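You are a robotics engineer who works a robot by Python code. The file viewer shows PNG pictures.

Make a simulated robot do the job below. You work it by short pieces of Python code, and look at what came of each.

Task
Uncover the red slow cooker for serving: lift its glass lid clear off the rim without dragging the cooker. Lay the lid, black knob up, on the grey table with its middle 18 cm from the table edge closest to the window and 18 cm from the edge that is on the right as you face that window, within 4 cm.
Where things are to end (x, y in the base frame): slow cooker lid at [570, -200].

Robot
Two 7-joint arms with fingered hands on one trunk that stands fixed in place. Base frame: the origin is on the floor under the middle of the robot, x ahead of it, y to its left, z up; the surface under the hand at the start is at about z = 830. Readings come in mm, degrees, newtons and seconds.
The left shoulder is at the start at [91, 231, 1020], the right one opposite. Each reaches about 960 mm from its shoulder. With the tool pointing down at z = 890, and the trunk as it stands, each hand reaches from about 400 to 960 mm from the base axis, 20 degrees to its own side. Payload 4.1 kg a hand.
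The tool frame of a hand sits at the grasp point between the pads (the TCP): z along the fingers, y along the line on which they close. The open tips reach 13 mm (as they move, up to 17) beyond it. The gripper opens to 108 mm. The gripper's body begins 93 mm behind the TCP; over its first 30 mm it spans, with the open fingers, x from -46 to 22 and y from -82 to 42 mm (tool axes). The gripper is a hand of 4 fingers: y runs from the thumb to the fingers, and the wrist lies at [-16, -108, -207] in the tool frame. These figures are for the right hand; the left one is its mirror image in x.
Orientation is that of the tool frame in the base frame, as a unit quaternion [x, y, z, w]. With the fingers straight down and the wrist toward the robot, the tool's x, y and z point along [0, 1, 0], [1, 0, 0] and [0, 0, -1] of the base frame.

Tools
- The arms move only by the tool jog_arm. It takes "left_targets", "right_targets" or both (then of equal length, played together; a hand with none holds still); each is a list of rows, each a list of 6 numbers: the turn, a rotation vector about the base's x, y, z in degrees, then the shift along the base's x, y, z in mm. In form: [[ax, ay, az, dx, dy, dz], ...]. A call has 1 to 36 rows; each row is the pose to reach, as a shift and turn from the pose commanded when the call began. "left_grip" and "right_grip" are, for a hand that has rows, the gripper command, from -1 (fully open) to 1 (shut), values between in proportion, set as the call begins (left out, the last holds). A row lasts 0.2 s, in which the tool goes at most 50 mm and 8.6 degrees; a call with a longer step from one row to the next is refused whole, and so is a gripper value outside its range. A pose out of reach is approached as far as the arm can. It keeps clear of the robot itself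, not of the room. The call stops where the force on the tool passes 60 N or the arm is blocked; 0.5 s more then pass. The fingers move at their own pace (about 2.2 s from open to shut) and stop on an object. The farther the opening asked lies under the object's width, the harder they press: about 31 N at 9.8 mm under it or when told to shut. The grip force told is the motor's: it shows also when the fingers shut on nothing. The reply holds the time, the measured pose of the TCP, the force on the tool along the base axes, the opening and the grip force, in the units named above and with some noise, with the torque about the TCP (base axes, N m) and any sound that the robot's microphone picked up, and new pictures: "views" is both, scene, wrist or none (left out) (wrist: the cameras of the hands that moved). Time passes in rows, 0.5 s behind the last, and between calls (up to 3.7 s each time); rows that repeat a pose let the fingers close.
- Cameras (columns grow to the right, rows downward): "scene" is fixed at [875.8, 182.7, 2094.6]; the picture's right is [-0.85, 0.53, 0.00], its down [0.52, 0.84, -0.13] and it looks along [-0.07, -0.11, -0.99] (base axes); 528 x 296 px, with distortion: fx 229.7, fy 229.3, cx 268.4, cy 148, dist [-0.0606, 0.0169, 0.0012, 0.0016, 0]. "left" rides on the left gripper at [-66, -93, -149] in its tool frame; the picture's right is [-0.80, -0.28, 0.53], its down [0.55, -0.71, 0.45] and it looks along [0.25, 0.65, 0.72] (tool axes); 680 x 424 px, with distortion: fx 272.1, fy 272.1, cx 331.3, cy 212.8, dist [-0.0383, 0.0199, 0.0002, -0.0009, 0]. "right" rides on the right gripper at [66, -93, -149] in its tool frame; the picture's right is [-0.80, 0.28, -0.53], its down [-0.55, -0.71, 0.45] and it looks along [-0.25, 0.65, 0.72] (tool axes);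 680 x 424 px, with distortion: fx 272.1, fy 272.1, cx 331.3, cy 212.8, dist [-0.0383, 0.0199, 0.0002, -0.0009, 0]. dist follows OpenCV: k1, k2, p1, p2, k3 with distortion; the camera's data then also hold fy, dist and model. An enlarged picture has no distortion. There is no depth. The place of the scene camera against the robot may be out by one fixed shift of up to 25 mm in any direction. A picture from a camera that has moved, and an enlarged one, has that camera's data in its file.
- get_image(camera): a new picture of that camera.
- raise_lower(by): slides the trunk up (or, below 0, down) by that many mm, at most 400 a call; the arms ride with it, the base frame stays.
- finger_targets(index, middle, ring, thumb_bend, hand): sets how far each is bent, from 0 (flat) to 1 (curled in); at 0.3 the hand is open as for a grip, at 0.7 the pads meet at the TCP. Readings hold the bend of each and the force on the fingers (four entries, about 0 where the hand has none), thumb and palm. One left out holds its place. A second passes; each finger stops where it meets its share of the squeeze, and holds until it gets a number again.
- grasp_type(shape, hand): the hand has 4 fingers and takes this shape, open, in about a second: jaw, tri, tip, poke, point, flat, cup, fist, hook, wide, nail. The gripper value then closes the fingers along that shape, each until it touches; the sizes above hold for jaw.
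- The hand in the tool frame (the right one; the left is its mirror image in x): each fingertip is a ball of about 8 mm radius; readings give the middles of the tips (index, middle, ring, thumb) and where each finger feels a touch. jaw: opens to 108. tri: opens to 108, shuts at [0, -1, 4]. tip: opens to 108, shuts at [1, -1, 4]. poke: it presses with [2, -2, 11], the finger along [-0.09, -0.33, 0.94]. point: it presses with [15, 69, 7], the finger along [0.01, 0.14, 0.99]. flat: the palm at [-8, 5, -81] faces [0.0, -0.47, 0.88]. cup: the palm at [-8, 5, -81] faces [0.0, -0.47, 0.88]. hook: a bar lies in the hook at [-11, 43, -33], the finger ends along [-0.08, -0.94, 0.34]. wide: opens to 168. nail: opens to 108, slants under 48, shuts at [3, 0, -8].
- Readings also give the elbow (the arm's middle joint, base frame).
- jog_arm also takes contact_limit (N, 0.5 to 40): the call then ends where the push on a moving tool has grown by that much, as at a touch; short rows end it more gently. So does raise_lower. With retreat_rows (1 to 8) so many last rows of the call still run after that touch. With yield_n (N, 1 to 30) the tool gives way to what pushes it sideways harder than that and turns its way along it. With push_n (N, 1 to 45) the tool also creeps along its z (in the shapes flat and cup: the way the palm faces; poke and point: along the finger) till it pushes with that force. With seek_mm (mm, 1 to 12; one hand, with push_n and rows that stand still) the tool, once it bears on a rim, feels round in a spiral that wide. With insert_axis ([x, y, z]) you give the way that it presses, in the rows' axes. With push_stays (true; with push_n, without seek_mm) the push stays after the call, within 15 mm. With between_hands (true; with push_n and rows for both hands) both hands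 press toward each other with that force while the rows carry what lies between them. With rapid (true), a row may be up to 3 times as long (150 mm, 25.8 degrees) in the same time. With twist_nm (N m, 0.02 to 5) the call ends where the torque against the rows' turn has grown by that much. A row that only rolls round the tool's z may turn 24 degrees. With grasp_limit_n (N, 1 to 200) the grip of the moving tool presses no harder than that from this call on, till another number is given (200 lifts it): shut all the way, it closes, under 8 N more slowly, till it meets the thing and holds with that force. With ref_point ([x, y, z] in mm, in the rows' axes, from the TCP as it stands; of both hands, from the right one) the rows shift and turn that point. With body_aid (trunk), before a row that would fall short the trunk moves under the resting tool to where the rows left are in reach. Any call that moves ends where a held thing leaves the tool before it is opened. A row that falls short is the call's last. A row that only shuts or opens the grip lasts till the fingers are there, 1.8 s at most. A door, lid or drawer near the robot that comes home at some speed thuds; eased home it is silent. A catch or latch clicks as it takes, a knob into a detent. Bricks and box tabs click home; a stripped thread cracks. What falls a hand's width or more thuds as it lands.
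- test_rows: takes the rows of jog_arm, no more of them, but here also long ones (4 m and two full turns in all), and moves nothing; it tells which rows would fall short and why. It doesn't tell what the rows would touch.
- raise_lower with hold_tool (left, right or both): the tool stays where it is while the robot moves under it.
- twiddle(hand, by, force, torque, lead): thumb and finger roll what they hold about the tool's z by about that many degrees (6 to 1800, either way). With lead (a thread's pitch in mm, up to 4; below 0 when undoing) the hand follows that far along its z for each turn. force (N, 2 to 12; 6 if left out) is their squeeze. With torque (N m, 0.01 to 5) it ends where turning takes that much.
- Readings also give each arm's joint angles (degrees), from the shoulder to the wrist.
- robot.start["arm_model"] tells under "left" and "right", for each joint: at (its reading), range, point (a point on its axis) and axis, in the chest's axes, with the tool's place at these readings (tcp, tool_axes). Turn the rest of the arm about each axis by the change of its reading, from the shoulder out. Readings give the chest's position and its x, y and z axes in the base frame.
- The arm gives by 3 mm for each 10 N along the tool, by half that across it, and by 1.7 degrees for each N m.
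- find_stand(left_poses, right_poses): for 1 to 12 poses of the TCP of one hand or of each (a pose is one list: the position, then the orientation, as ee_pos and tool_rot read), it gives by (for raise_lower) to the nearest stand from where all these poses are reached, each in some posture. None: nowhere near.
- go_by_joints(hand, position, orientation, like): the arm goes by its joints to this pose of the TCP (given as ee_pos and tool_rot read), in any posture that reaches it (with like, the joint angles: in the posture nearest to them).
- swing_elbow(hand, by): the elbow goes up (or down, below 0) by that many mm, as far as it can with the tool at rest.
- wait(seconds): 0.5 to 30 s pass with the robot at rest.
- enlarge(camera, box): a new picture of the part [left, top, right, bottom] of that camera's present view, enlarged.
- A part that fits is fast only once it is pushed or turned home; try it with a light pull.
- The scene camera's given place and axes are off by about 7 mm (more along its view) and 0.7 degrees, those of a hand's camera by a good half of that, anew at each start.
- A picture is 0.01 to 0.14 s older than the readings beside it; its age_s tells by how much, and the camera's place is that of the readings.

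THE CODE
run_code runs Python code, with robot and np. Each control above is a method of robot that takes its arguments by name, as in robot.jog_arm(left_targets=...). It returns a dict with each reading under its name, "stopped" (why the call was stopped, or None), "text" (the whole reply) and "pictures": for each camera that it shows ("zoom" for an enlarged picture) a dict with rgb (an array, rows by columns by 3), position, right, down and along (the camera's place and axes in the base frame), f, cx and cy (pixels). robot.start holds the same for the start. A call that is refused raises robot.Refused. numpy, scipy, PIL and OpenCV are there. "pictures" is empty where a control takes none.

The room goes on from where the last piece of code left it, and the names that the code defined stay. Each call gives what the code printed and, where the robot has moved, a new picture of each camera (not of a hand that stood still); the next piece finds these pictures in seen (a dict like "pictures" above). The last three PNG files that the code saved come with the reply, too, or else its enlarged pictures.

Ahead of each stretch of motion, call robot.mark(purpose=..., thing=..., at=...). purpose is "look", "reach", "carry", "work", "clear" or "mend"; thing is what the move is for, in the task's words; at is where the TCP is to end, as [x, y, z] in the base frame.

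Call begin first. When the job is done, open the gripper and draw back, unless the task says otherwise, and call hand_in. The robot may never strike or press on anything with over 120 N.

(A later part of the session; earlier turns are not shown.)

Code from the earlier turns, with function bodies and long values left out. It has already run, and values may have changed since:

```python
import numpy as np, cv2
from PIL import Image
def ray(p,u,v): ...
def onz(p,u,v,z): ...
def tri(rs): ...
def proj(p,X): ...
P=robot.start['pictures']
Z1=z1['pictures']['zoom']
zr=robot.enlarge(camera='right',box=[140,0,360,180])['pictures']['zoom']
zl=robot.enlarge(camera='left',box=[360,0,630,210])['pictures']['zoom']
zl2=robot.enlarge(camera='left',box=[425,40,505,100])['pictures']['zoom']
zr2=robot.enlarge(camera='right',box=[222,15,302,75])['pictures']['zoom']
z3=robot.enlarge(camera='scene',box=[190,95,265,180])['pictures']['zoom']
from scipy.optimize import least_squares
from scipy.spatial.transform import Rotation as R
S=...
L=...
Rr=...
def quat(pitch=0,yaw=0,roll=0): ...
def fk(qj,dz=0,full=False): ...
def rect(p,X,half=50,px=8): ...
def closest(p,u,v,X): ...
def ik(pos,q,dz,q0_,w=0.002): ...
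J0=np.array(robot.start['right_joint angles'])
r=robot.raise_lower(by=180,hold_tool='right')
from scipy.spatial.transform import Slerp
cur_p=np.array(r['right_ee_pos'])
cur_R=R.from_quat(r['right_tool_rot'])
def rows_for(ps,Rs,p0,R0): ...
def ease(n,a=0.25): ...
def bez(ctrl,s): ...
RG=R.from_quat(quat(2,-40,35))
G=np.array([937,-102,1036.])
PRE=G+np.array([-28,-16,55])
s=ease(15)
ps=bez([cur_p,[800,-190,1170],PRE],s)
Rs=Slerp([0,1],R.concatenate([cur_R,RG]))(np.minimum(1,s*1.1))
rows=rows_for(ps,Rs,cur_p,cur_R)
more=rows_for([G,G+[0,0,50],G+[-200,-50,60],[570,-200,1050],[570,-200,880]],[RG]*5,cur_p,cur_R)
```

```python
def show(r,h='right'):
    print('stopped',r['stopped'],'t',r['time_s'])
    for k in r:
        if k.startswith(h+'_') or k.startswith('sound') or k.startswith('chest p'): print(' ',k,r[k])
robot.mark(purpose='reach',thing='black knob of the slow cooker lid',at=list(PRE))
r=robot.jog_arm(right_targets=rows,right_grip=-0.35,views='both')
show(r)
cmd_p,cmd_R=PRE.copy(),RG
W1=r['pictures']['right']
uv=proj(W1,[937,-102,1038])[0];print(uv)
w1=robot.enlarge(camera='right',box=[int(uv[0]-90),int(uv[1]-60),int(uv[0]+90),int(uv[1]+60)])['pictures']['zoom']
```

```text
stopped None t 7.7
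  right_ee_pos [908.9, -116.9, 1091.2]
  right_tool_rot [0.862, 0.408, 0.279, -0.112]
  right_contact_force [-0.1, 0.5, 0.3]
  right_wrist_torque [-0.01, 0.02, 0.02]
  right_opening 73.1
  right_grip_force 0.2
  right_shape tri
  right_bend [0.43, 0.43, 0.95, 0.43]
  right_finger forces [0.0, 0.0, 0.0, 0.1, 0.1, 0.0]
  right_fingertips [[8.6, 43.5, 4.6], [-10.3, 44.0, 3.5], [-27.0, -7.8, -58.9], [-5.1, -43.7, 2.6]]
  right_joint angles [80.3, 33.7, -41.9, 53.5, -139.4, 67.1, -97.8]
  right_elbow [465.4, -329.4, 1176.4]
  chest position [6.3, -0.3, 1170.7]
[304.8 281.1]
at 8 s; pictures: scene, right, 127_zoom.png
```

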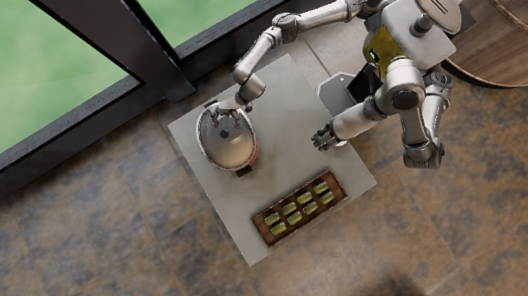

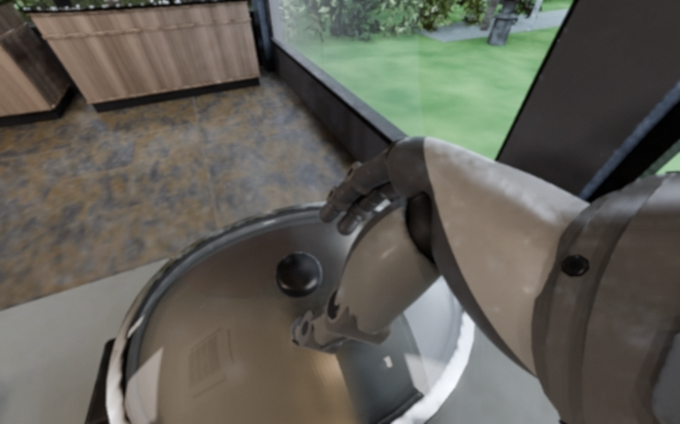

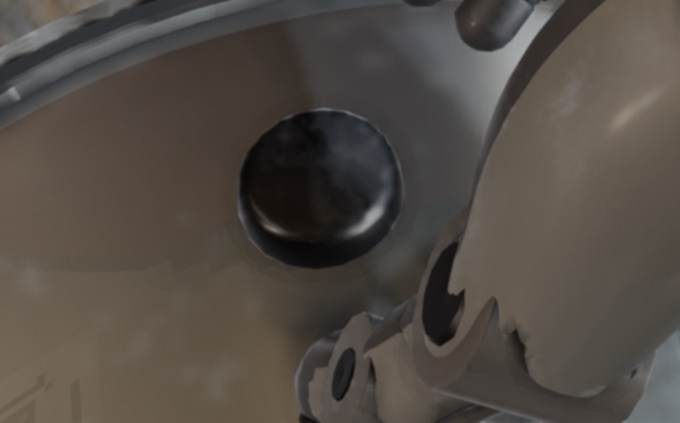

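```python
gl=robot.get_image(camera='left')['pictures']['left']
uv=proj(gl,[925,-108,1065])[0]
l3=robot.enlarge(camera='left',box=[int(uv[0]-55),int(uv[1]-38),int(uv[0]+55),int(uv[1]+38)])['pictures']['zoom']
s3=robot.enlarge(camera='scene',box=[195,100,265,145])['pictures']['zoom']
def tips(r):
    return np.array(r['right_ee_pos'])+R.from_quat(r['right_tool_rot']).apply(np.array(r['right_fingertips']))
T=tips(r);print(T)
def draw(p,pts,name,sc=2,gam=0.7):
    im=cv2.resize((255*(p['rgb']/255.)**gam).astype(np.uint8),None,fx=sc,fy=sc,interpolation=cv2.INTER_CUBIC)
    for X,rad in pts:
        uv=(proj(p,X)[0]+0.5)*sc;d=(np.array(X)-p['position'])@p['along']
        cv2.circle(im,(int(uv[0]),int(uv[1])),max(2,int(rad*p['f']/d*sc)),(0,255,0),1)
    Image.fromarray(im).save(name)
pts=[(t,8) for t in T[[0,1,3]]]+[([937,-102,1038],21)]
draw(l3,pts,'a.png');draw(s3,pts,'b.png');draw(r['pictures']['right'],pts,'c.png')
print(tri([ray(w1,321,188),ray(zr2,344,211)]))
print(tri([ray(w1,321,188),ray(zr2,344,211),ray(zl2,341,213)]))
print(w1['f'],42*w1['f']/165, (np.array([937,-102,1038])-w1['position'])@w1['along'])
```

```text
[[ 948.4 -137.4 1093.9]
 [ 938.7 -150.3 1084. ]
 [ 866.2 -154.  1123.7]
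 [ 873.8  -91.  1084.6]]
(array([ 950. ,  -96.7, 1025.9]), [np.float64(4.208818665081376), np.float64(4.208818665081268)])
(array([ 940.6, -100.3, 1037.2]), [np.float64(4.647853031415853), np.float64(8.362764152429385), np.float64(6.497926557710019)])
948.0 241.3090909090909 234.68330000000003
at 8 s; pictures: a.png, b.png, c.png
```

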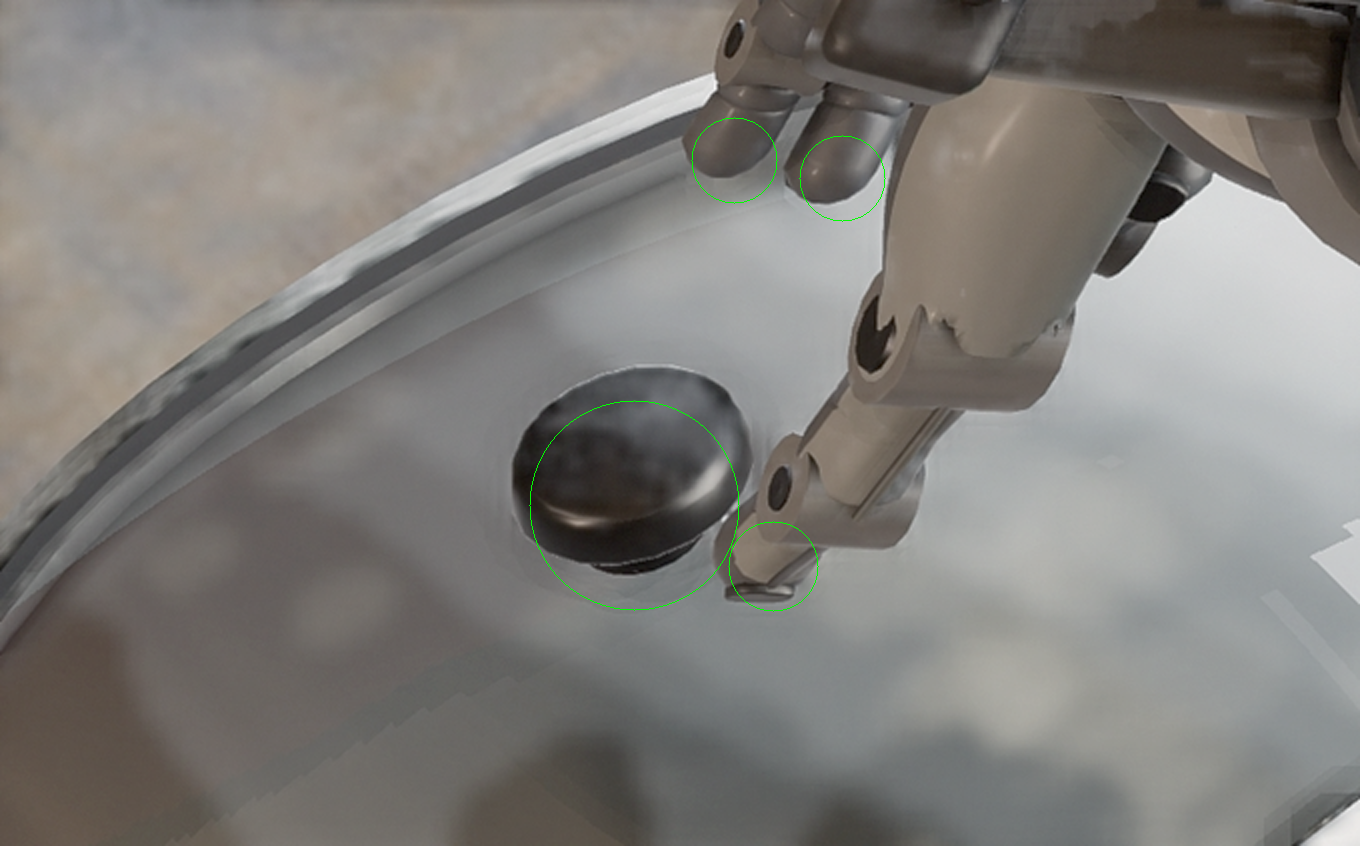

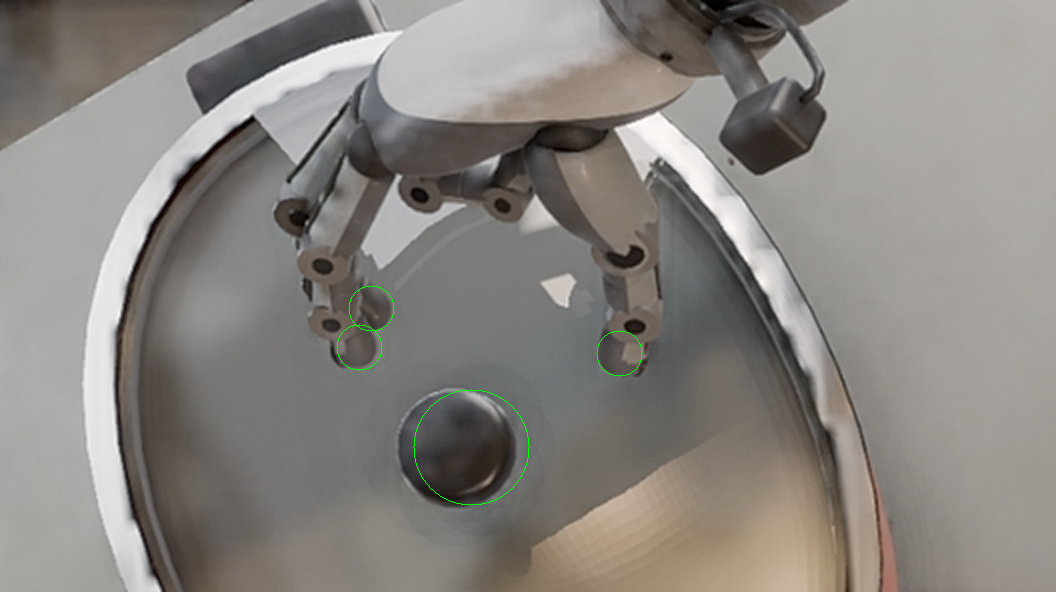

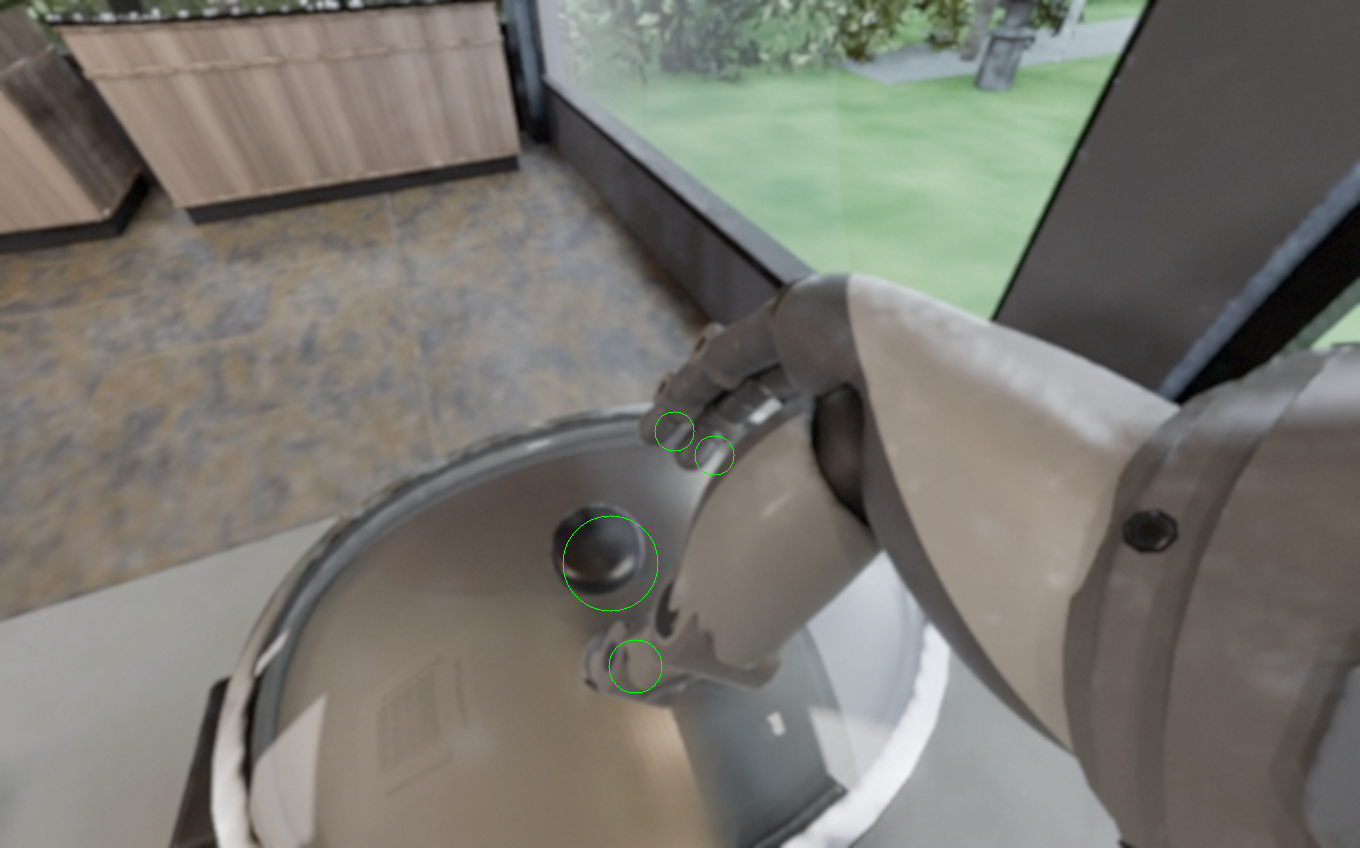

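```python
def adj(p,x):
    A=np.stack([p['right'],p['down'],p['along']],1)
    A2=A@R.from_rotvec(np.radians(x[:3])).as_matrix()
    q=dict(p);q['right'],q['down'],q['along']=A2.T;q['position']=p['position']+A@x[3:]
    return q
h=lambda u,v:((u)/2-0.5,(v)/2-0.5)
obsK=[(0,zr2,(344,211)),(0,w1,(321,188)),(1,zl2,(341,213)),(1,l3,h(632,466)),(2,s3,h(457,447))]
obsT=[(0,W1,0,h(660,430)),(0,W1,1,h(697,450)),(1,l3,0,h(722,140)),(1,l3,1,h(825,165)),(2,s3,0,h(355,346)),(2,s3,3,h(620,353))]
def res(x):
    Kp=x[:3];c=x[3:21].reshape(3,6);e=x[21];out=[]
    def rr(ci,p,X,uv,sig):
        o,d=ray(adj(p,c[ci]),*uv);v=X-o;return (v-d*(v@d))/sig
    for ci,p,uv in obsK: out+=list(rr(ci,p,Kp,uv,0.8))
    for ci,p,ti,uv in obsT: out+=list(rr(ci,p,T[ti]+e*RG.as_matrix()[:,2],uv,1.5))
    out+=list(rr(0,P['right'],np.r_[x[22:24],830],(347,133),3));out+=list(rr(2,Z1,np.r_[x[22:24],830],(134,105),3))
    out+=list((c[:2,:3]/0.3).ravel())+list((c[:2,3:]/2.5).ravel())+list(c[2,:3]/0.5)+list(c[2,3:]/8)+[e/3]
    return np.array(out)
sol=least_squares(res,np.r_[937,-102,1038,np.zeros(19),1200,-380])
print(sol.x[:3],sol.x[3:21].reshape(3,6),sol.x[21:],sol.cost)
print(np.sqrt(np.diag(np.linalg.inv(sol.jac.T@sol.jac)))[:3])
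C=sol.x[3:21].reshape(3,6)
Kp=sol.x[:3]
for z in (985,990,995):
    for ci,p,pts in((2,z3,S),(1,zl,L),(0,zr,Rr)):
        W=np.array([onz(adj(p,C[ci]),*uv,z)[:2] for uv in pts],np.float32)
        print(z,np.array(cv2.fitEllipse(W)[0]),np.array(cv2.fitEllipse(W)[1]))
```

```text
[ 941.6 -104.9 1035.9] [[ 0.1  0.5  0.3  4.8  2.  -0.9]
 [-0.2  0.1  0.1 -0.   1.7  0.2]
 [-0.  -0.1  0.   1.3  0.7  1.4]] [   1.  1204.8 -380.6] 7.842608950135246
[1.3 1.3 2.1]
985 [ 942.3 -104.6] [280.9 364.5]
985 [ 947.1 -107.8] [280.5 357.5]
985 [ 949.4 -102.3] [284.3 360.6]
990 [ 942.  -103.3] [279.6 362.8]
990 [ 942.  -105.2] [276.9 353. ]
990 [ 941.6 -104.5] [280.2 355.3]
995 [ 941.7 -102. ] [278.4 361.2]
995 [ 936.8 -102.6] [273.4 348.5]
995 [ 933.8 -106.7] [276.1 350.1]
at 8 s; pictures: none, as the robot has not moved
```

```python
G=np.array([941.6,-104.7,1035.5])
p0=np.array(r['right_ee_pos'])
ps=bez([p0,G+[-4,-4,28],G],ease(6,0.4))
rows=[[0,0,0,*(p-p0)] for p in ps]
more=[[0,0,0,*(p-p0)] for p in (G+[0,0,30],G+[0,0,55])]
t=robot.test_rows(right_targets=rows+more)['text'];print(t)
if t.startswith('every row'):
    robot.mark(purpose='reach',thing='black knob of the slow cooker lid',at=list(G))
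    r=robot.jog_arm(right_targets=rows,views='wrist')
    show(r);T=tips(r);print(T)
    gl=robot.get_image(camera='left')['pictures']['left']
    uv=proj(gl,Kp)[0]
    l4=robot.enlarge(camera='left',box=[int(uv[0]-50),int(uv[1]-35),int(uv[0]+50),int(uv[1]+35)])['pictures']['zoom']
    s4=robot.enlarge(camera='scene',box=[195,110,255,150])['pictures']['zoom']
    uv=proj(r['pictures']['right'],Kp)[0]
    w4=robot.enlarge(camera='right',box=[int(uv[0]-110),int(uv[1]-75),int(uv[0]+110),int(uv[1]+75)])['pictures']['zoom']
    pts=[(t,8) for t in T[[0,1,3]]]+[(Kp,21)]
    draw(adj(l4,C[1]),pts,'a.png');draw(adj(s4,C[2]),pts,'b.png');draw(adj(w4,C[0]),pts,'c.png')
```

```text
every row is in reach
right fingertips at the last pose, as now bent (base frame): [[980.0, -126.0, 1095.0], [971.0, -138.0, 1084.0], [898.0, -142.0, 1124.0], [906.0, -78.0, 1085.0]]
stopped None t 9.9
  right_ee_pos [939.1, -105.5, 1039.2]
  right_tool_rot [0.862, 0.408, 0.281, -0.11]
  right_contact_force [0.2, 0.4, -0.3]
  right_wrist_torque [0.0, 0.04, -0.01]
  right_opening 73.1
  right_grip_force 0.0
  right_shape tri
  right_bend [0.43, 0.43, 0.95, 0.43]
  right_finger forces [0.1, 0.1, 0.0, 0.1, 0.0, 0.1]
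  right_fingertips [[8.6, 43.5, 4.6], [-10.3, 44.0, 3.5], [-27.0, -7.8, -58.9], [-5.1, -43.7, 2.6]]
  right_joint angles [80.1, 27.7, -42.8, 41.4, -140.9, 58.3, -100.4]
  right_elbow [473.5, -293.6, 1163.0]
  chest position [6.4, -0.2, 1170.7]
[[ 978.6 -126.  1042.1]
 [ 968.9 -138.9 1032.2]
 [ 896.1 -142.5 1071.6]
 [ 904.1  -79.6 1032.4]]
at 10 s; pictures: scene, right, a.png, b.png, c.png
```

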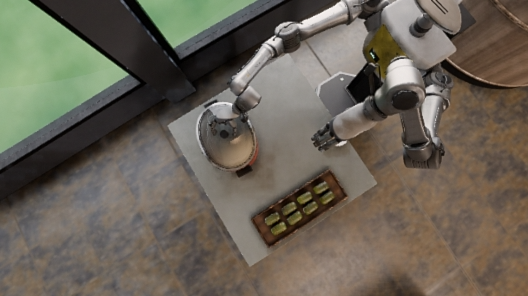

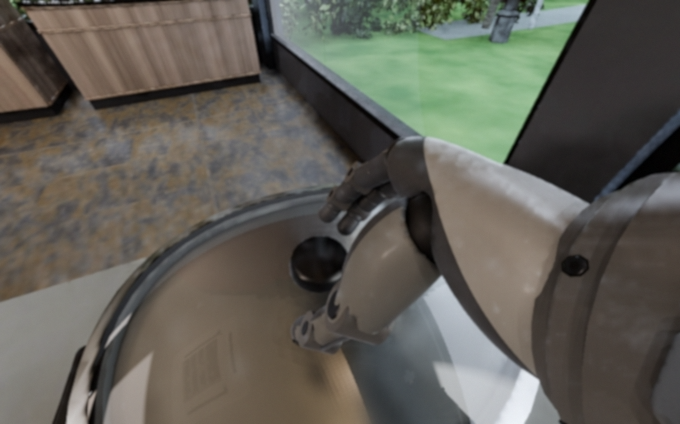

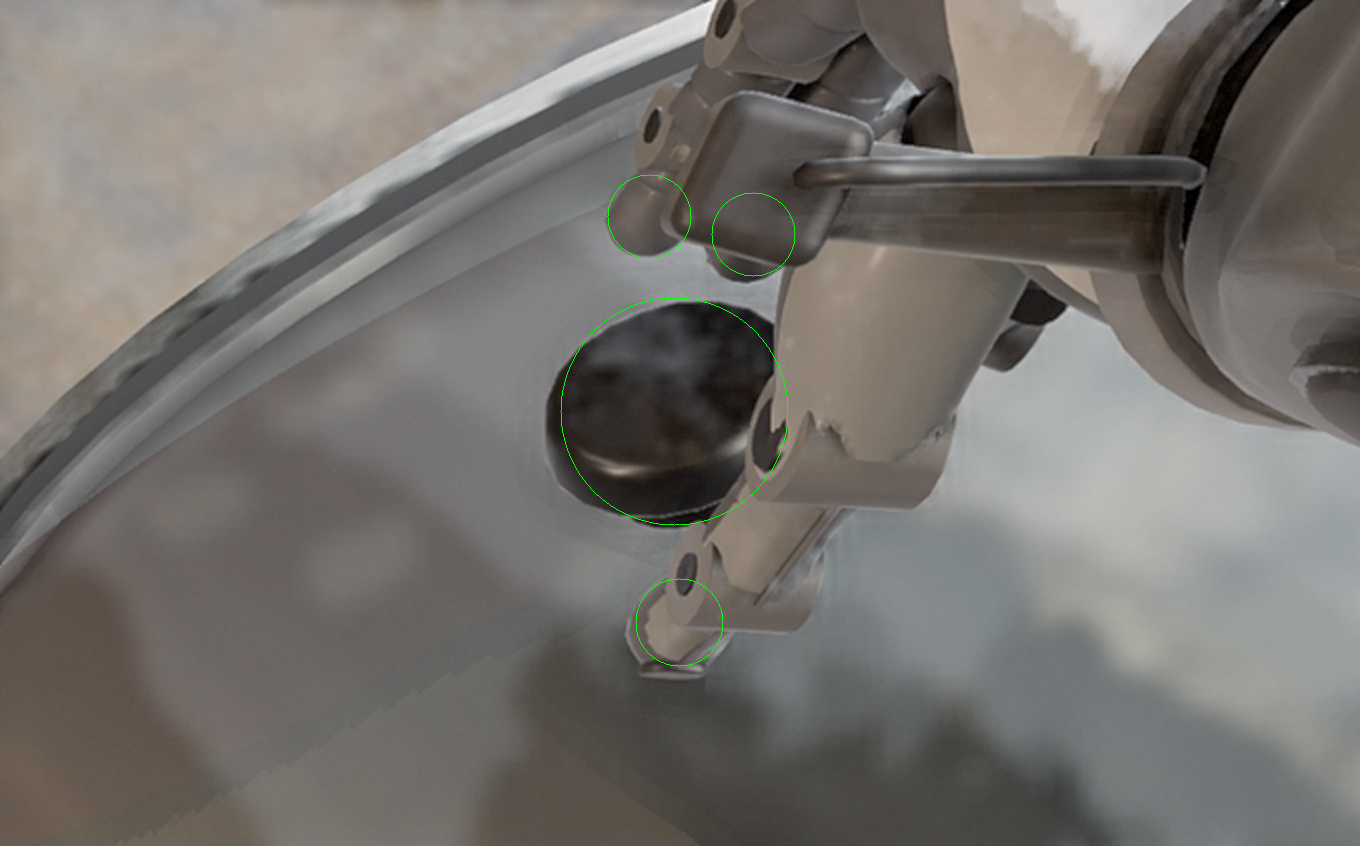

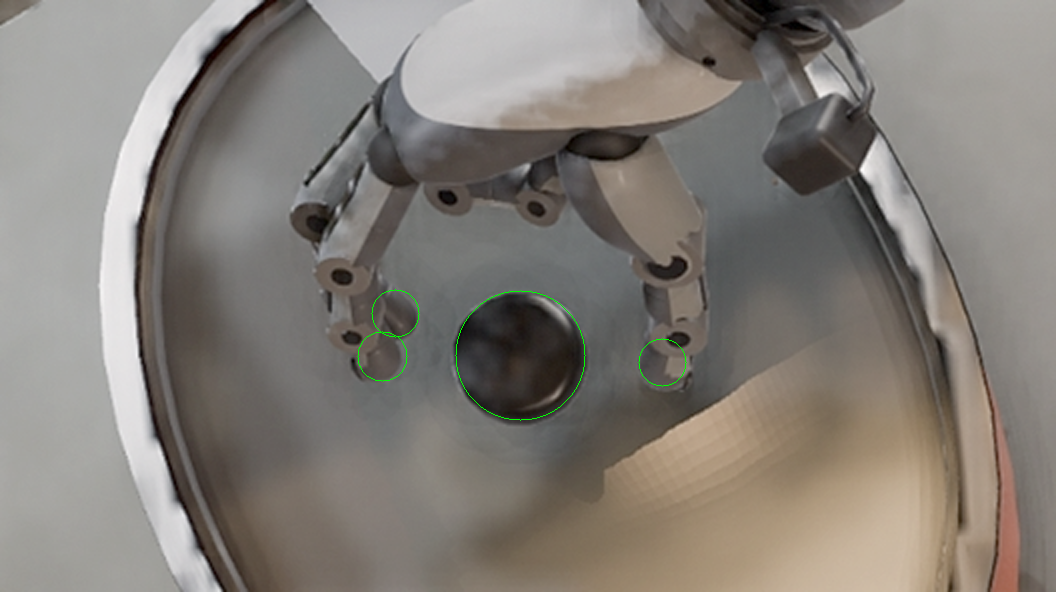

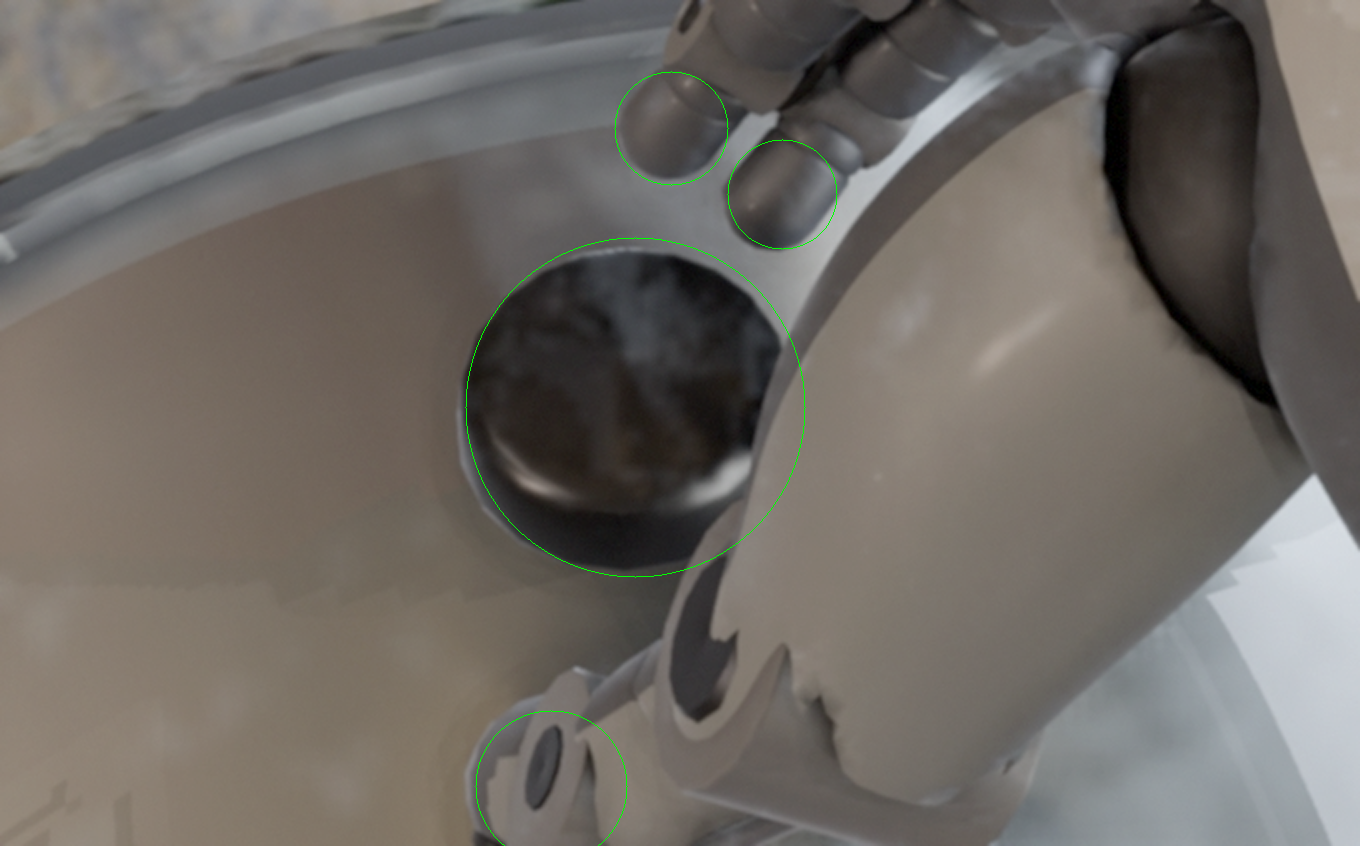

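```python
g=robot.get_image(camera='right')
print(g['text'])
print(g['pictures']['right']['position'],r['pictures']['right']['position'],w4['position'])
```

```text
taken
[ 843.6  -65.1 1193.6] [ 843.6  -65.1 1193.6] [ 843.6  -65.1 1193.6]
at 10 s; pictures: none, as the robot has not moved
```

```python
d=G-np.array(r['right_ee_pos']);print(d)
robot.mark(purpose='reach',thing='black knob of the slow cooker lid',at=list(G))
r=robot.jog_arm(right_targets=[[0,0,0,*(d*0.6)],[0,0,0,*d]],right_grip=0.0,views='none')
show(r);print(tips(r))
```

```text
[ 2.5  0.8 -3.7]
stopped None t 10.7
  right_ee_pos [942.2, -105.7, 1033.1]
  right_tool_rot [0.862, 0.408, 0.281, -0.11]
  right_contact_force [0.3, -0.1, -0.1]
  right_wrist_torque [-0.01, -0.02, -0.02]
  right_opening 58.1
  right_grip_force 4.8
  right_shape tri
  right_bend [0.5, 0.49, 0.95, 0.48]
  right_finger forces [0.0, 0.0, 0.0, 0.1, 0.0, 0.0]
  right_fingertips [[9.9, 35.3, 4.4], [-9.7, 36.0, 4.4], [-27.0, -7.8, -58.9], [-3.7, -38.1, 2.9]]
  right_joint angles [80.2, 27.1, -42.8, 39.8, -140.9, 57.2, -101.0]
  right_elbow [470.9, -288.5, 1160.1]
  chest position [6.3, -0.2, 1170.7]
[[ 976.  -120.2 1036.6]
 [ 966.5 -133.2 1025.4]
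 [ 899.2 -142.7 1065.5]
 [ 912.3  -82.4 1027.1]]
at 11 s; pictures: scene, right
```

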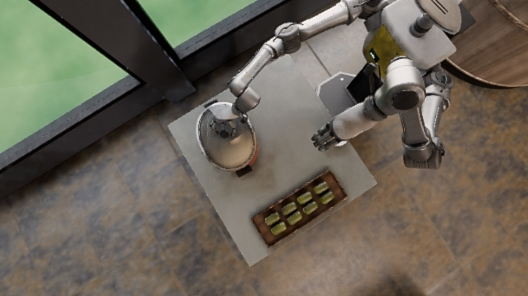

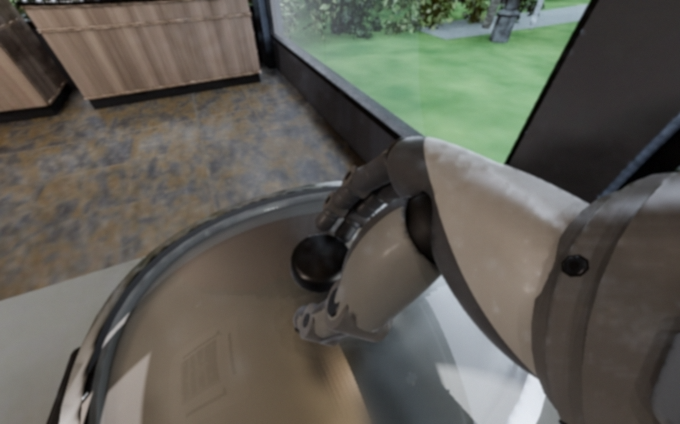

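```python
robot.mark(purpose='reach',thing='black knob of the slow cooker lid',at=list(r['right_ee_pos']))
r=robot.jog_arm(right_targets=[[0,0,0,0,0,0]],right_grip=1.0,views='wrist')
print(r['text']);T=tips(r);print(T)
def looks(X,r):
    gl=robot.get_image(camera='left')['pictures']['left']
    uv=proj(gl,X)[0]
    l4=robot.enlarge(camera='left',box=[max(0,int(uv[0]-110)),max(0,int(uv[1]-75)),min(680,int(uv[0]+110)),min(424,int(uv[1]+75))])['pictures']['zoom']
    gs=robot.get_image(camera='scene')['pictures']['scene'];uv=proj(gs,X)[0]
    s4=robot.enlarge(camera='scene',box=[int(uv[0]-50),max(0,int(uv[1]-45)),int(uv[0]+50),int(uv[1]+45)])['pictures']['zoom']
    gr=robot.get_image(camera='right')['pictures']['right'];uv=proj(gr,X)[0]
    w4=robot.enlarge(camera='right',box=[int(uv[0]-110),int(uv[1]-75),int(uv[0]+110),int(uv[1]+75)])['pictures']['zoom']
    return l4,s4,w4
l5,s5,w5=looks(Kp,r)
```

```text
time_s: 12.0
left_ee_pos: [631.8, 162.7, 1412.6]
left_tool_rot: [0.707, 0.707, -0.001, 0.0]
left_contact_force: [-0.1, -0.8, -0.8]
left_mean force: [-0.03, -0.22, -0.07]
left_wrist_torque: [-0.01, -0.02, -0.01]
left_opening: 107.5
left_grip_force: 0.2
left_shape: jaw
left_bend: [0.3, 0.3, 0.3, 0.3]
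left_finger forces: [0.0, 0.1, 0.0, 0.0, 0.0, 0.0]
left_fingertips: [[-9.1, 61.5, 3.8], [10.1, 61.3, 4.2], [27.7, 62.3, 0.1], [7.5, -61.3, 2.5]]
left_joint angles: [106.1, 49.8, -39.7, 89.1, 77.8, -115.8, 56.9]
left_elbow: [403.4, 377.1, 1364.7]
right_ee_pos: [942.3, -105.2, 1034.9]
right_tool_rot: [0.862, 0.407, 0.281, -0.109]
right_contact_force: [1.9, -1.4, 4.0]
right_mean force: [0.71, -0.38, 1.78]
right_wrist_torque: [-0.08, -0.12, 0.05]
right_opening: 38.1
right_grip_force: 11.4
right_shape: tri
right_bend: [0.56, 0.58, 0.95, 0.54]
right_finger forces: [0.0, 5.5, 0.0, 0.0, 0.3, 0.0]
right_fingertips: [[10.6, 25.7, 4.1], [-8.7, 22.7, 4.8], [-27.0, -7.8, -58.9], [-2.5, -32.3, 3.5]]
right_touch: [-, [-12.2, 20.8, 11.0], -, -]
right_joint angles: [80.2, 27.2, -42.8, 39.8, -141.0, 57.2, -100.9]
right_elbow: [471.5, -289.6, 1162.9]
right joints allow a turn about the tool's z of: [20.0, -40.0]
trunk travel left (down, up): [-680.0, 260.0]
chest position: [6.0, -0.3, 1170.7]
chest axes: [[1.0, -0.0001, -0.0049], [0.0001, 1.0, -0.0001], [0.0049, 0.0001, 1.0]]
[[ 969.  -113.3 1038.7]
 [ 957.1 -123.4 1026.9]
 [ 899.2 -142.  1067.3]
 [ 917.8  -84.5 1029.3]]
at 12 s; pictures: scene, right, 144_zoom.png, 146_zoom.png, 148_zoom.png
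```

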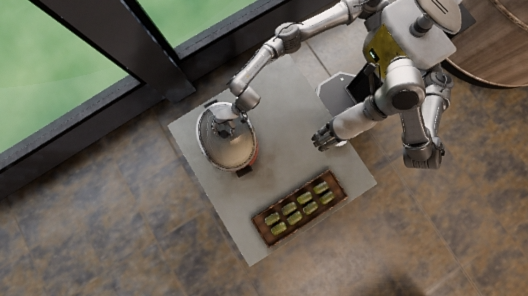

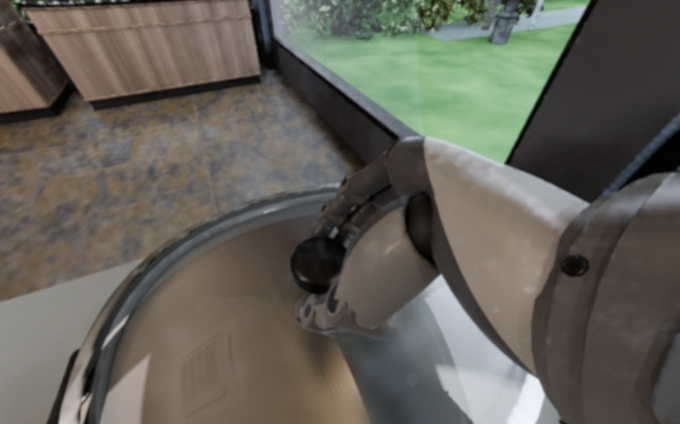

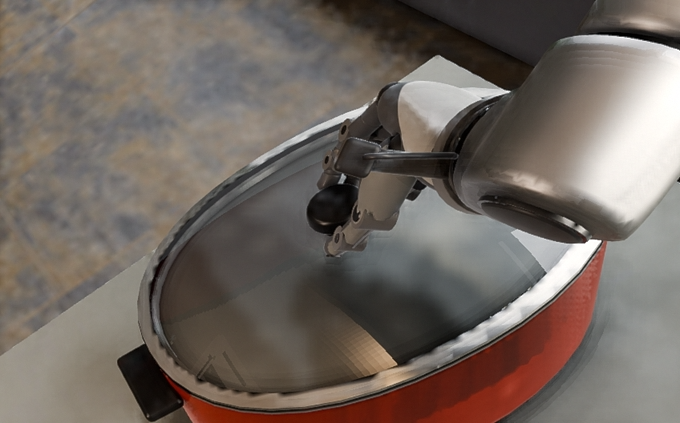

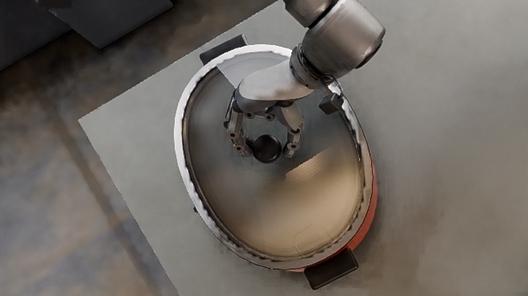

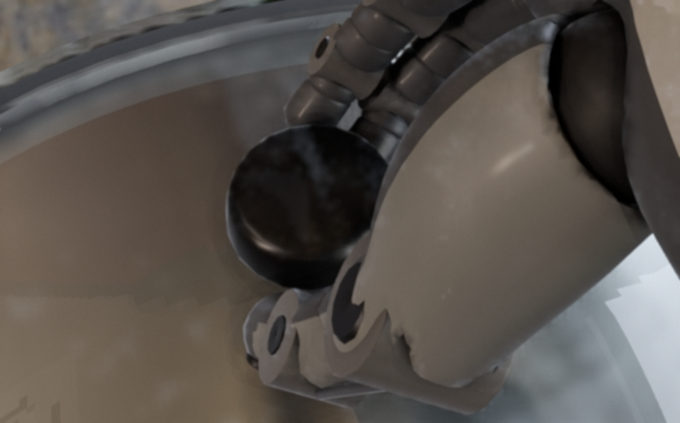

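```python
r=robot.wait(seconds=0.8)
show(r);print(tips(r))
l5,s5,w5=looks(Kp,r)
```

```text
stopped None t 12.8
  right_ee_pos [942.5, -103.4, 1034.3]
  right_tool_rot [0.862, 0.408, 0.281, -0.109]
  right_contact_force [1.3, 1.4, 1.4]
  right_mean force [0.78, -0.11, 2.34]
  right_wrist_torque [-0.03, -0.13, 0.01]
  right_opening 29.9
  right_grip_force 23.0
  right_shape tri
  right_bend [0.59, 0.61, 0.99, 0.55]
  right_finger forces [12.2, 25.4, 0.1, 0.0, 23.1, 0.0]
  right_fingertips [[9.1, 23.5, 3.2], [-8.7, 19.8, 2.5], [-26.3, -7.3, -66.0], [-1.6, -27.9, 3.0]]
  right_touch [[8.2, 18.7, 3.0], [-10.4, 18.9, 6.4], None, [-1.7, -23.5, 1.1]]
  right_joint angles [80.2, 27.1, -42.9, 39.9, -141.1, 57.1, -100.8]
  right_elbow [472.6, -290.0, 1162.8]
  chest position [6.1, 0.0, 1170.7]
[[ 966.4 -111.3 1037.9]
 [ 954.2 -120.7 1028.1]
 [ 897.4 -143.1 1072.9]
 [ 921.5  -85.2 1029.8]]
at 13 s; pictures: scene, right, 152_zoom.png, 154_zoom.png, 156_zoom.png
```

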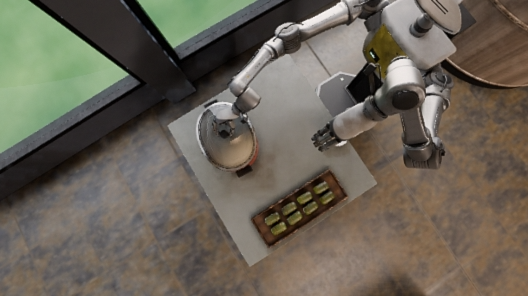

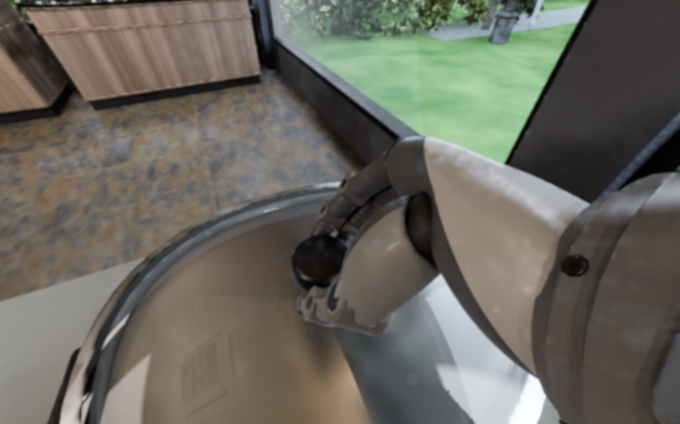

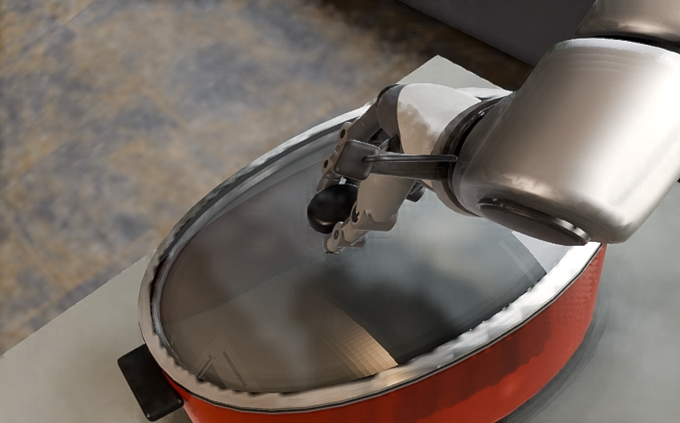

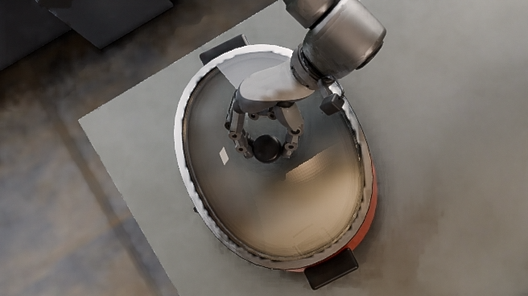

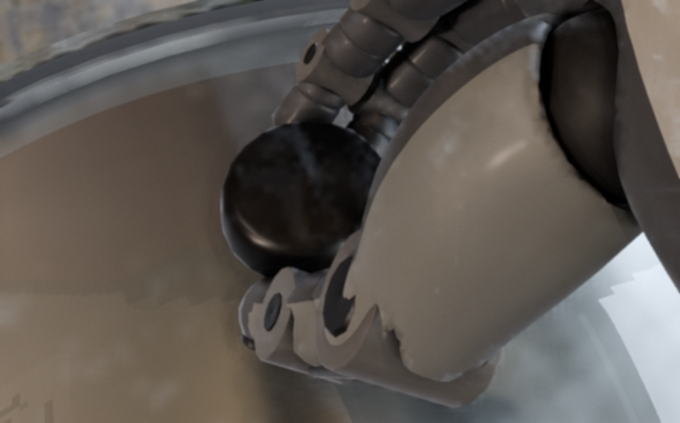

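```python
pg=np.array(r['right_ee_pos'])
zs=[2,7,16,28,41,52,58,60]
rows=[[0,0,0,-max(0,z-28)*0.25,0,z] for z in zs]
t=robot.test_rows(right_targets=rows)['text'];print(t)
if t.startswith('every row'):
    robot.mark(purpose='carry',thing='slow cooker lid',at=list(pg+rows[-1][3:]))
    r=robot.jog_arm(right_targets=rows,views='none')
    show(r);print(tips(r))
    l6,s6,w6=looks(np.array(r['right_ee_pos'])-[0,0,30],r)
```

```text
every row is in reach
right fingertips at the last pose, as now bent (base frame): [[959.0, -111.0, 1096.0], [947.0, -121.0, 1085.0], [890.0, -144.0, 1131.0], [914.0, -86.0, 1088.0]]
stopped None t 14.9
  right_ee_pos [935.9, -103.1, 1092.4]
  right_tool_rot [0.862, 0.407, 0.28, -0.111]
  right_contact_force [-0.4, -0.6, -4.5]
  right_wrist_torque [-0.01, -0.01, 0.0]
  right_opening 28.6
  right_grip_force 30.7
  right_shape tri
  right_bend [0.59, 0.62, 1.0, 0.55]
  right_finger forces [15.8, 31.4, 0.0, 0.0, 29.2, 0.1]
  right_fingertips [[10.6, 22.1, 3.6], [-10.4, 20.6, 4.3], [-26.9, -4.9, -70.7], [-1.6, -27.9, 3.0]]
  right_touch [[9.2, 17.8, 3.2], [-11.7, 18.0, 6.3], None, [-1.8, -23.3, 0.4]]
  right_joint angles [83.8, 28.8, -40.6, 41.9, -140.1, 63.0, -102.4]
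  right_elbow [472.2, -292.8, 1186.6]
  chest position [6.0, -0.1, 1167.7]
[[ 959.6 -109.  1096.3]
 [ 948.  -121.2 1083.7]
 [ 890.6 -146.8 1134.7]
 [ 914.9  -84.9 1088. ]]
at 15 s; pictures: scene, right, 161_zoom.png, 163_zoom.png, 165_zoom.png
```

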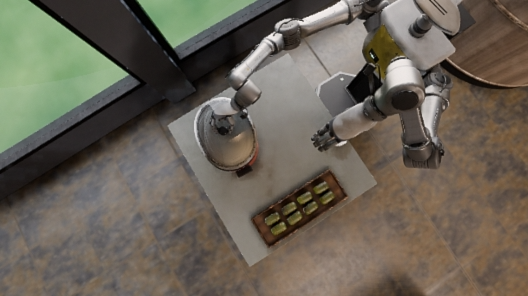

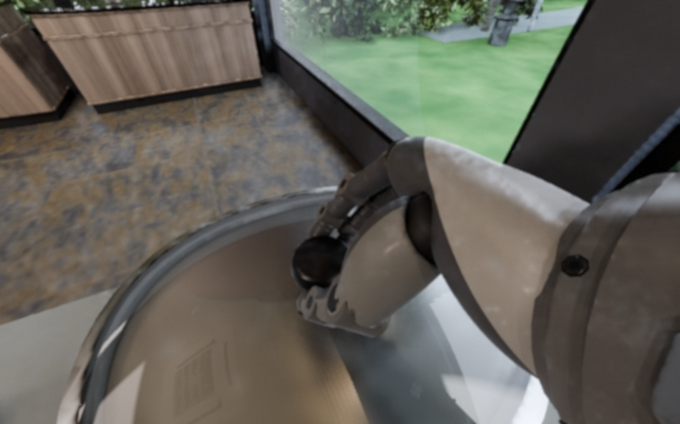

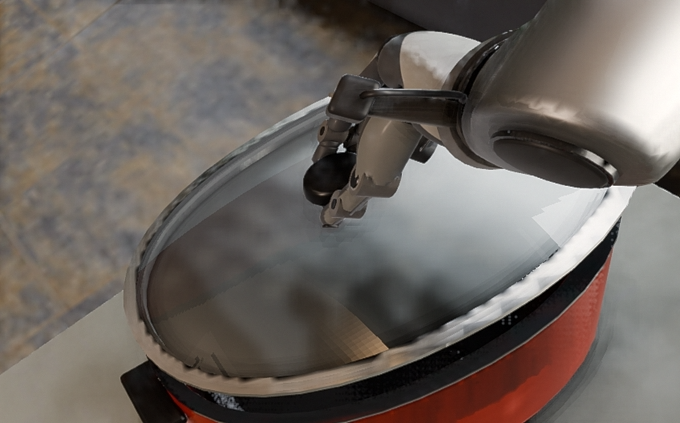

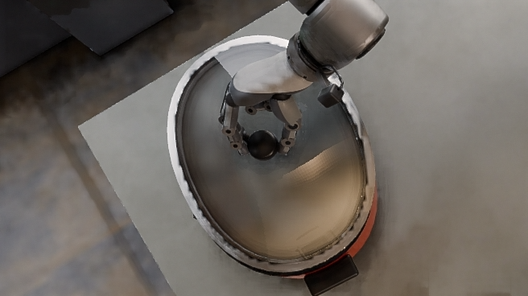

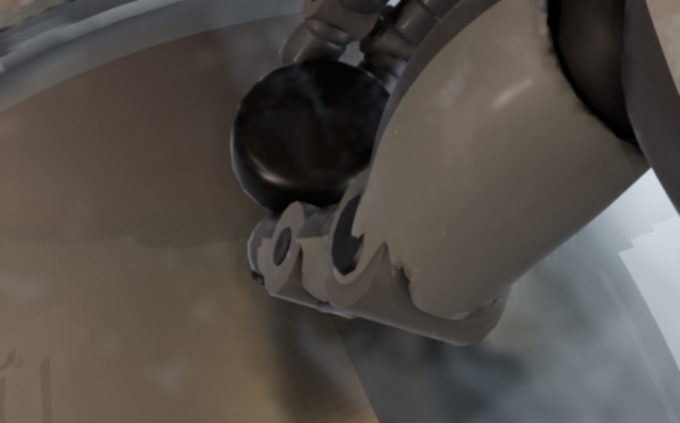

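```python
def fit_lid(views,c0,fix=None):
    def f(x):
        c=x[:3];Rl=R.from_euler('xyz',x[3:6],degrees=True).as_matrix();n=Rl[:,2];out=[]
        a,b,e=fix if fix is not None else x[6:9]
        for p,pts in views:
            for uv in pts:
                o,d=ray(p,*uv);X=o+d*((c-o)@n)/(d@n);l=Rl.T@(X-c)
                out.append(((abs(l[0]/a)**e+abs(l[1]/b)**e)**(1/e)-1)*150)
        return np.array(out)
    x0=np.r_[c0,0,0,-5] if fix is not None else np.r_[c0,0,0,-5,140,178,2]
    s=least_squares(f,x0,loss='soft_l1',f_scale=2);return s.x,np.std(s.fun)
x0,sd=fit_lid([(adj(z3,C[2]),S),(adj(zl,C[1]),L),(adj(zr,C[0]),Rr)],[942,-104,990]);print(x0,sd)
L6=[(125,290),(133,335),(160,365),(200,387),(250,396),(320,392),(400,372),(470,342),(540,300),(590,258),(620,218),(630,190),(140,245),(180,195),(240,150),(300,112),(330,97)]
S6=[(168,120),(175,90),(195,58),(220,41),(255,35),(285,40),(345,100),(362,140),(368,180),(362,218),(340,250),(310,267),(280,272),(245,262),(215,238),(190,200),(173,160)]
x1,sd=fit_lid([(adj(s6,C[2]),S6),(adj(l6,C[1]),L6)],[936,-104,1045],fix=x0[6:9]);print(x1,sd)
def rim(x,sh=x0[6:9]):
    t=np.linspace(0,2*np.pi,72);a,b,e=sh
    l=np.stack([a*np.sign(np.cos(t))*abs(np.cos(t))**(2/e),b*np.sign(np.sin(t))*abs(np.sin(t))**(2/e),0*t],1)
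    return x[:3]+R.from_euler('xyz',x[3:6],degrees=True).apply(l)
print(rim(x1)[:,2].min(),rim(x1)[:,2].max())
gr=robot.get_image(camera='right')['pictures']['right']
for nm,p,ci in(('a',l6,1),('b',s6,2),('c',gr,0)): draw(adj(p,C[ci]),[(X,0.3) for X in rim(x1)],nm+'.png')
```

```text
[ 942.5 -104.9  989.5    0.1    0.1   -5.8  137.8  175.4    2.2] 1.6298974337825236
[ 936.3 -106.8 1040.9   -0.6    1.4   -7.9] 2.877897748115215
1037.0480508846222 1044.8210374823059
at 15 s; pictures: a.png, b.png, c.png
```

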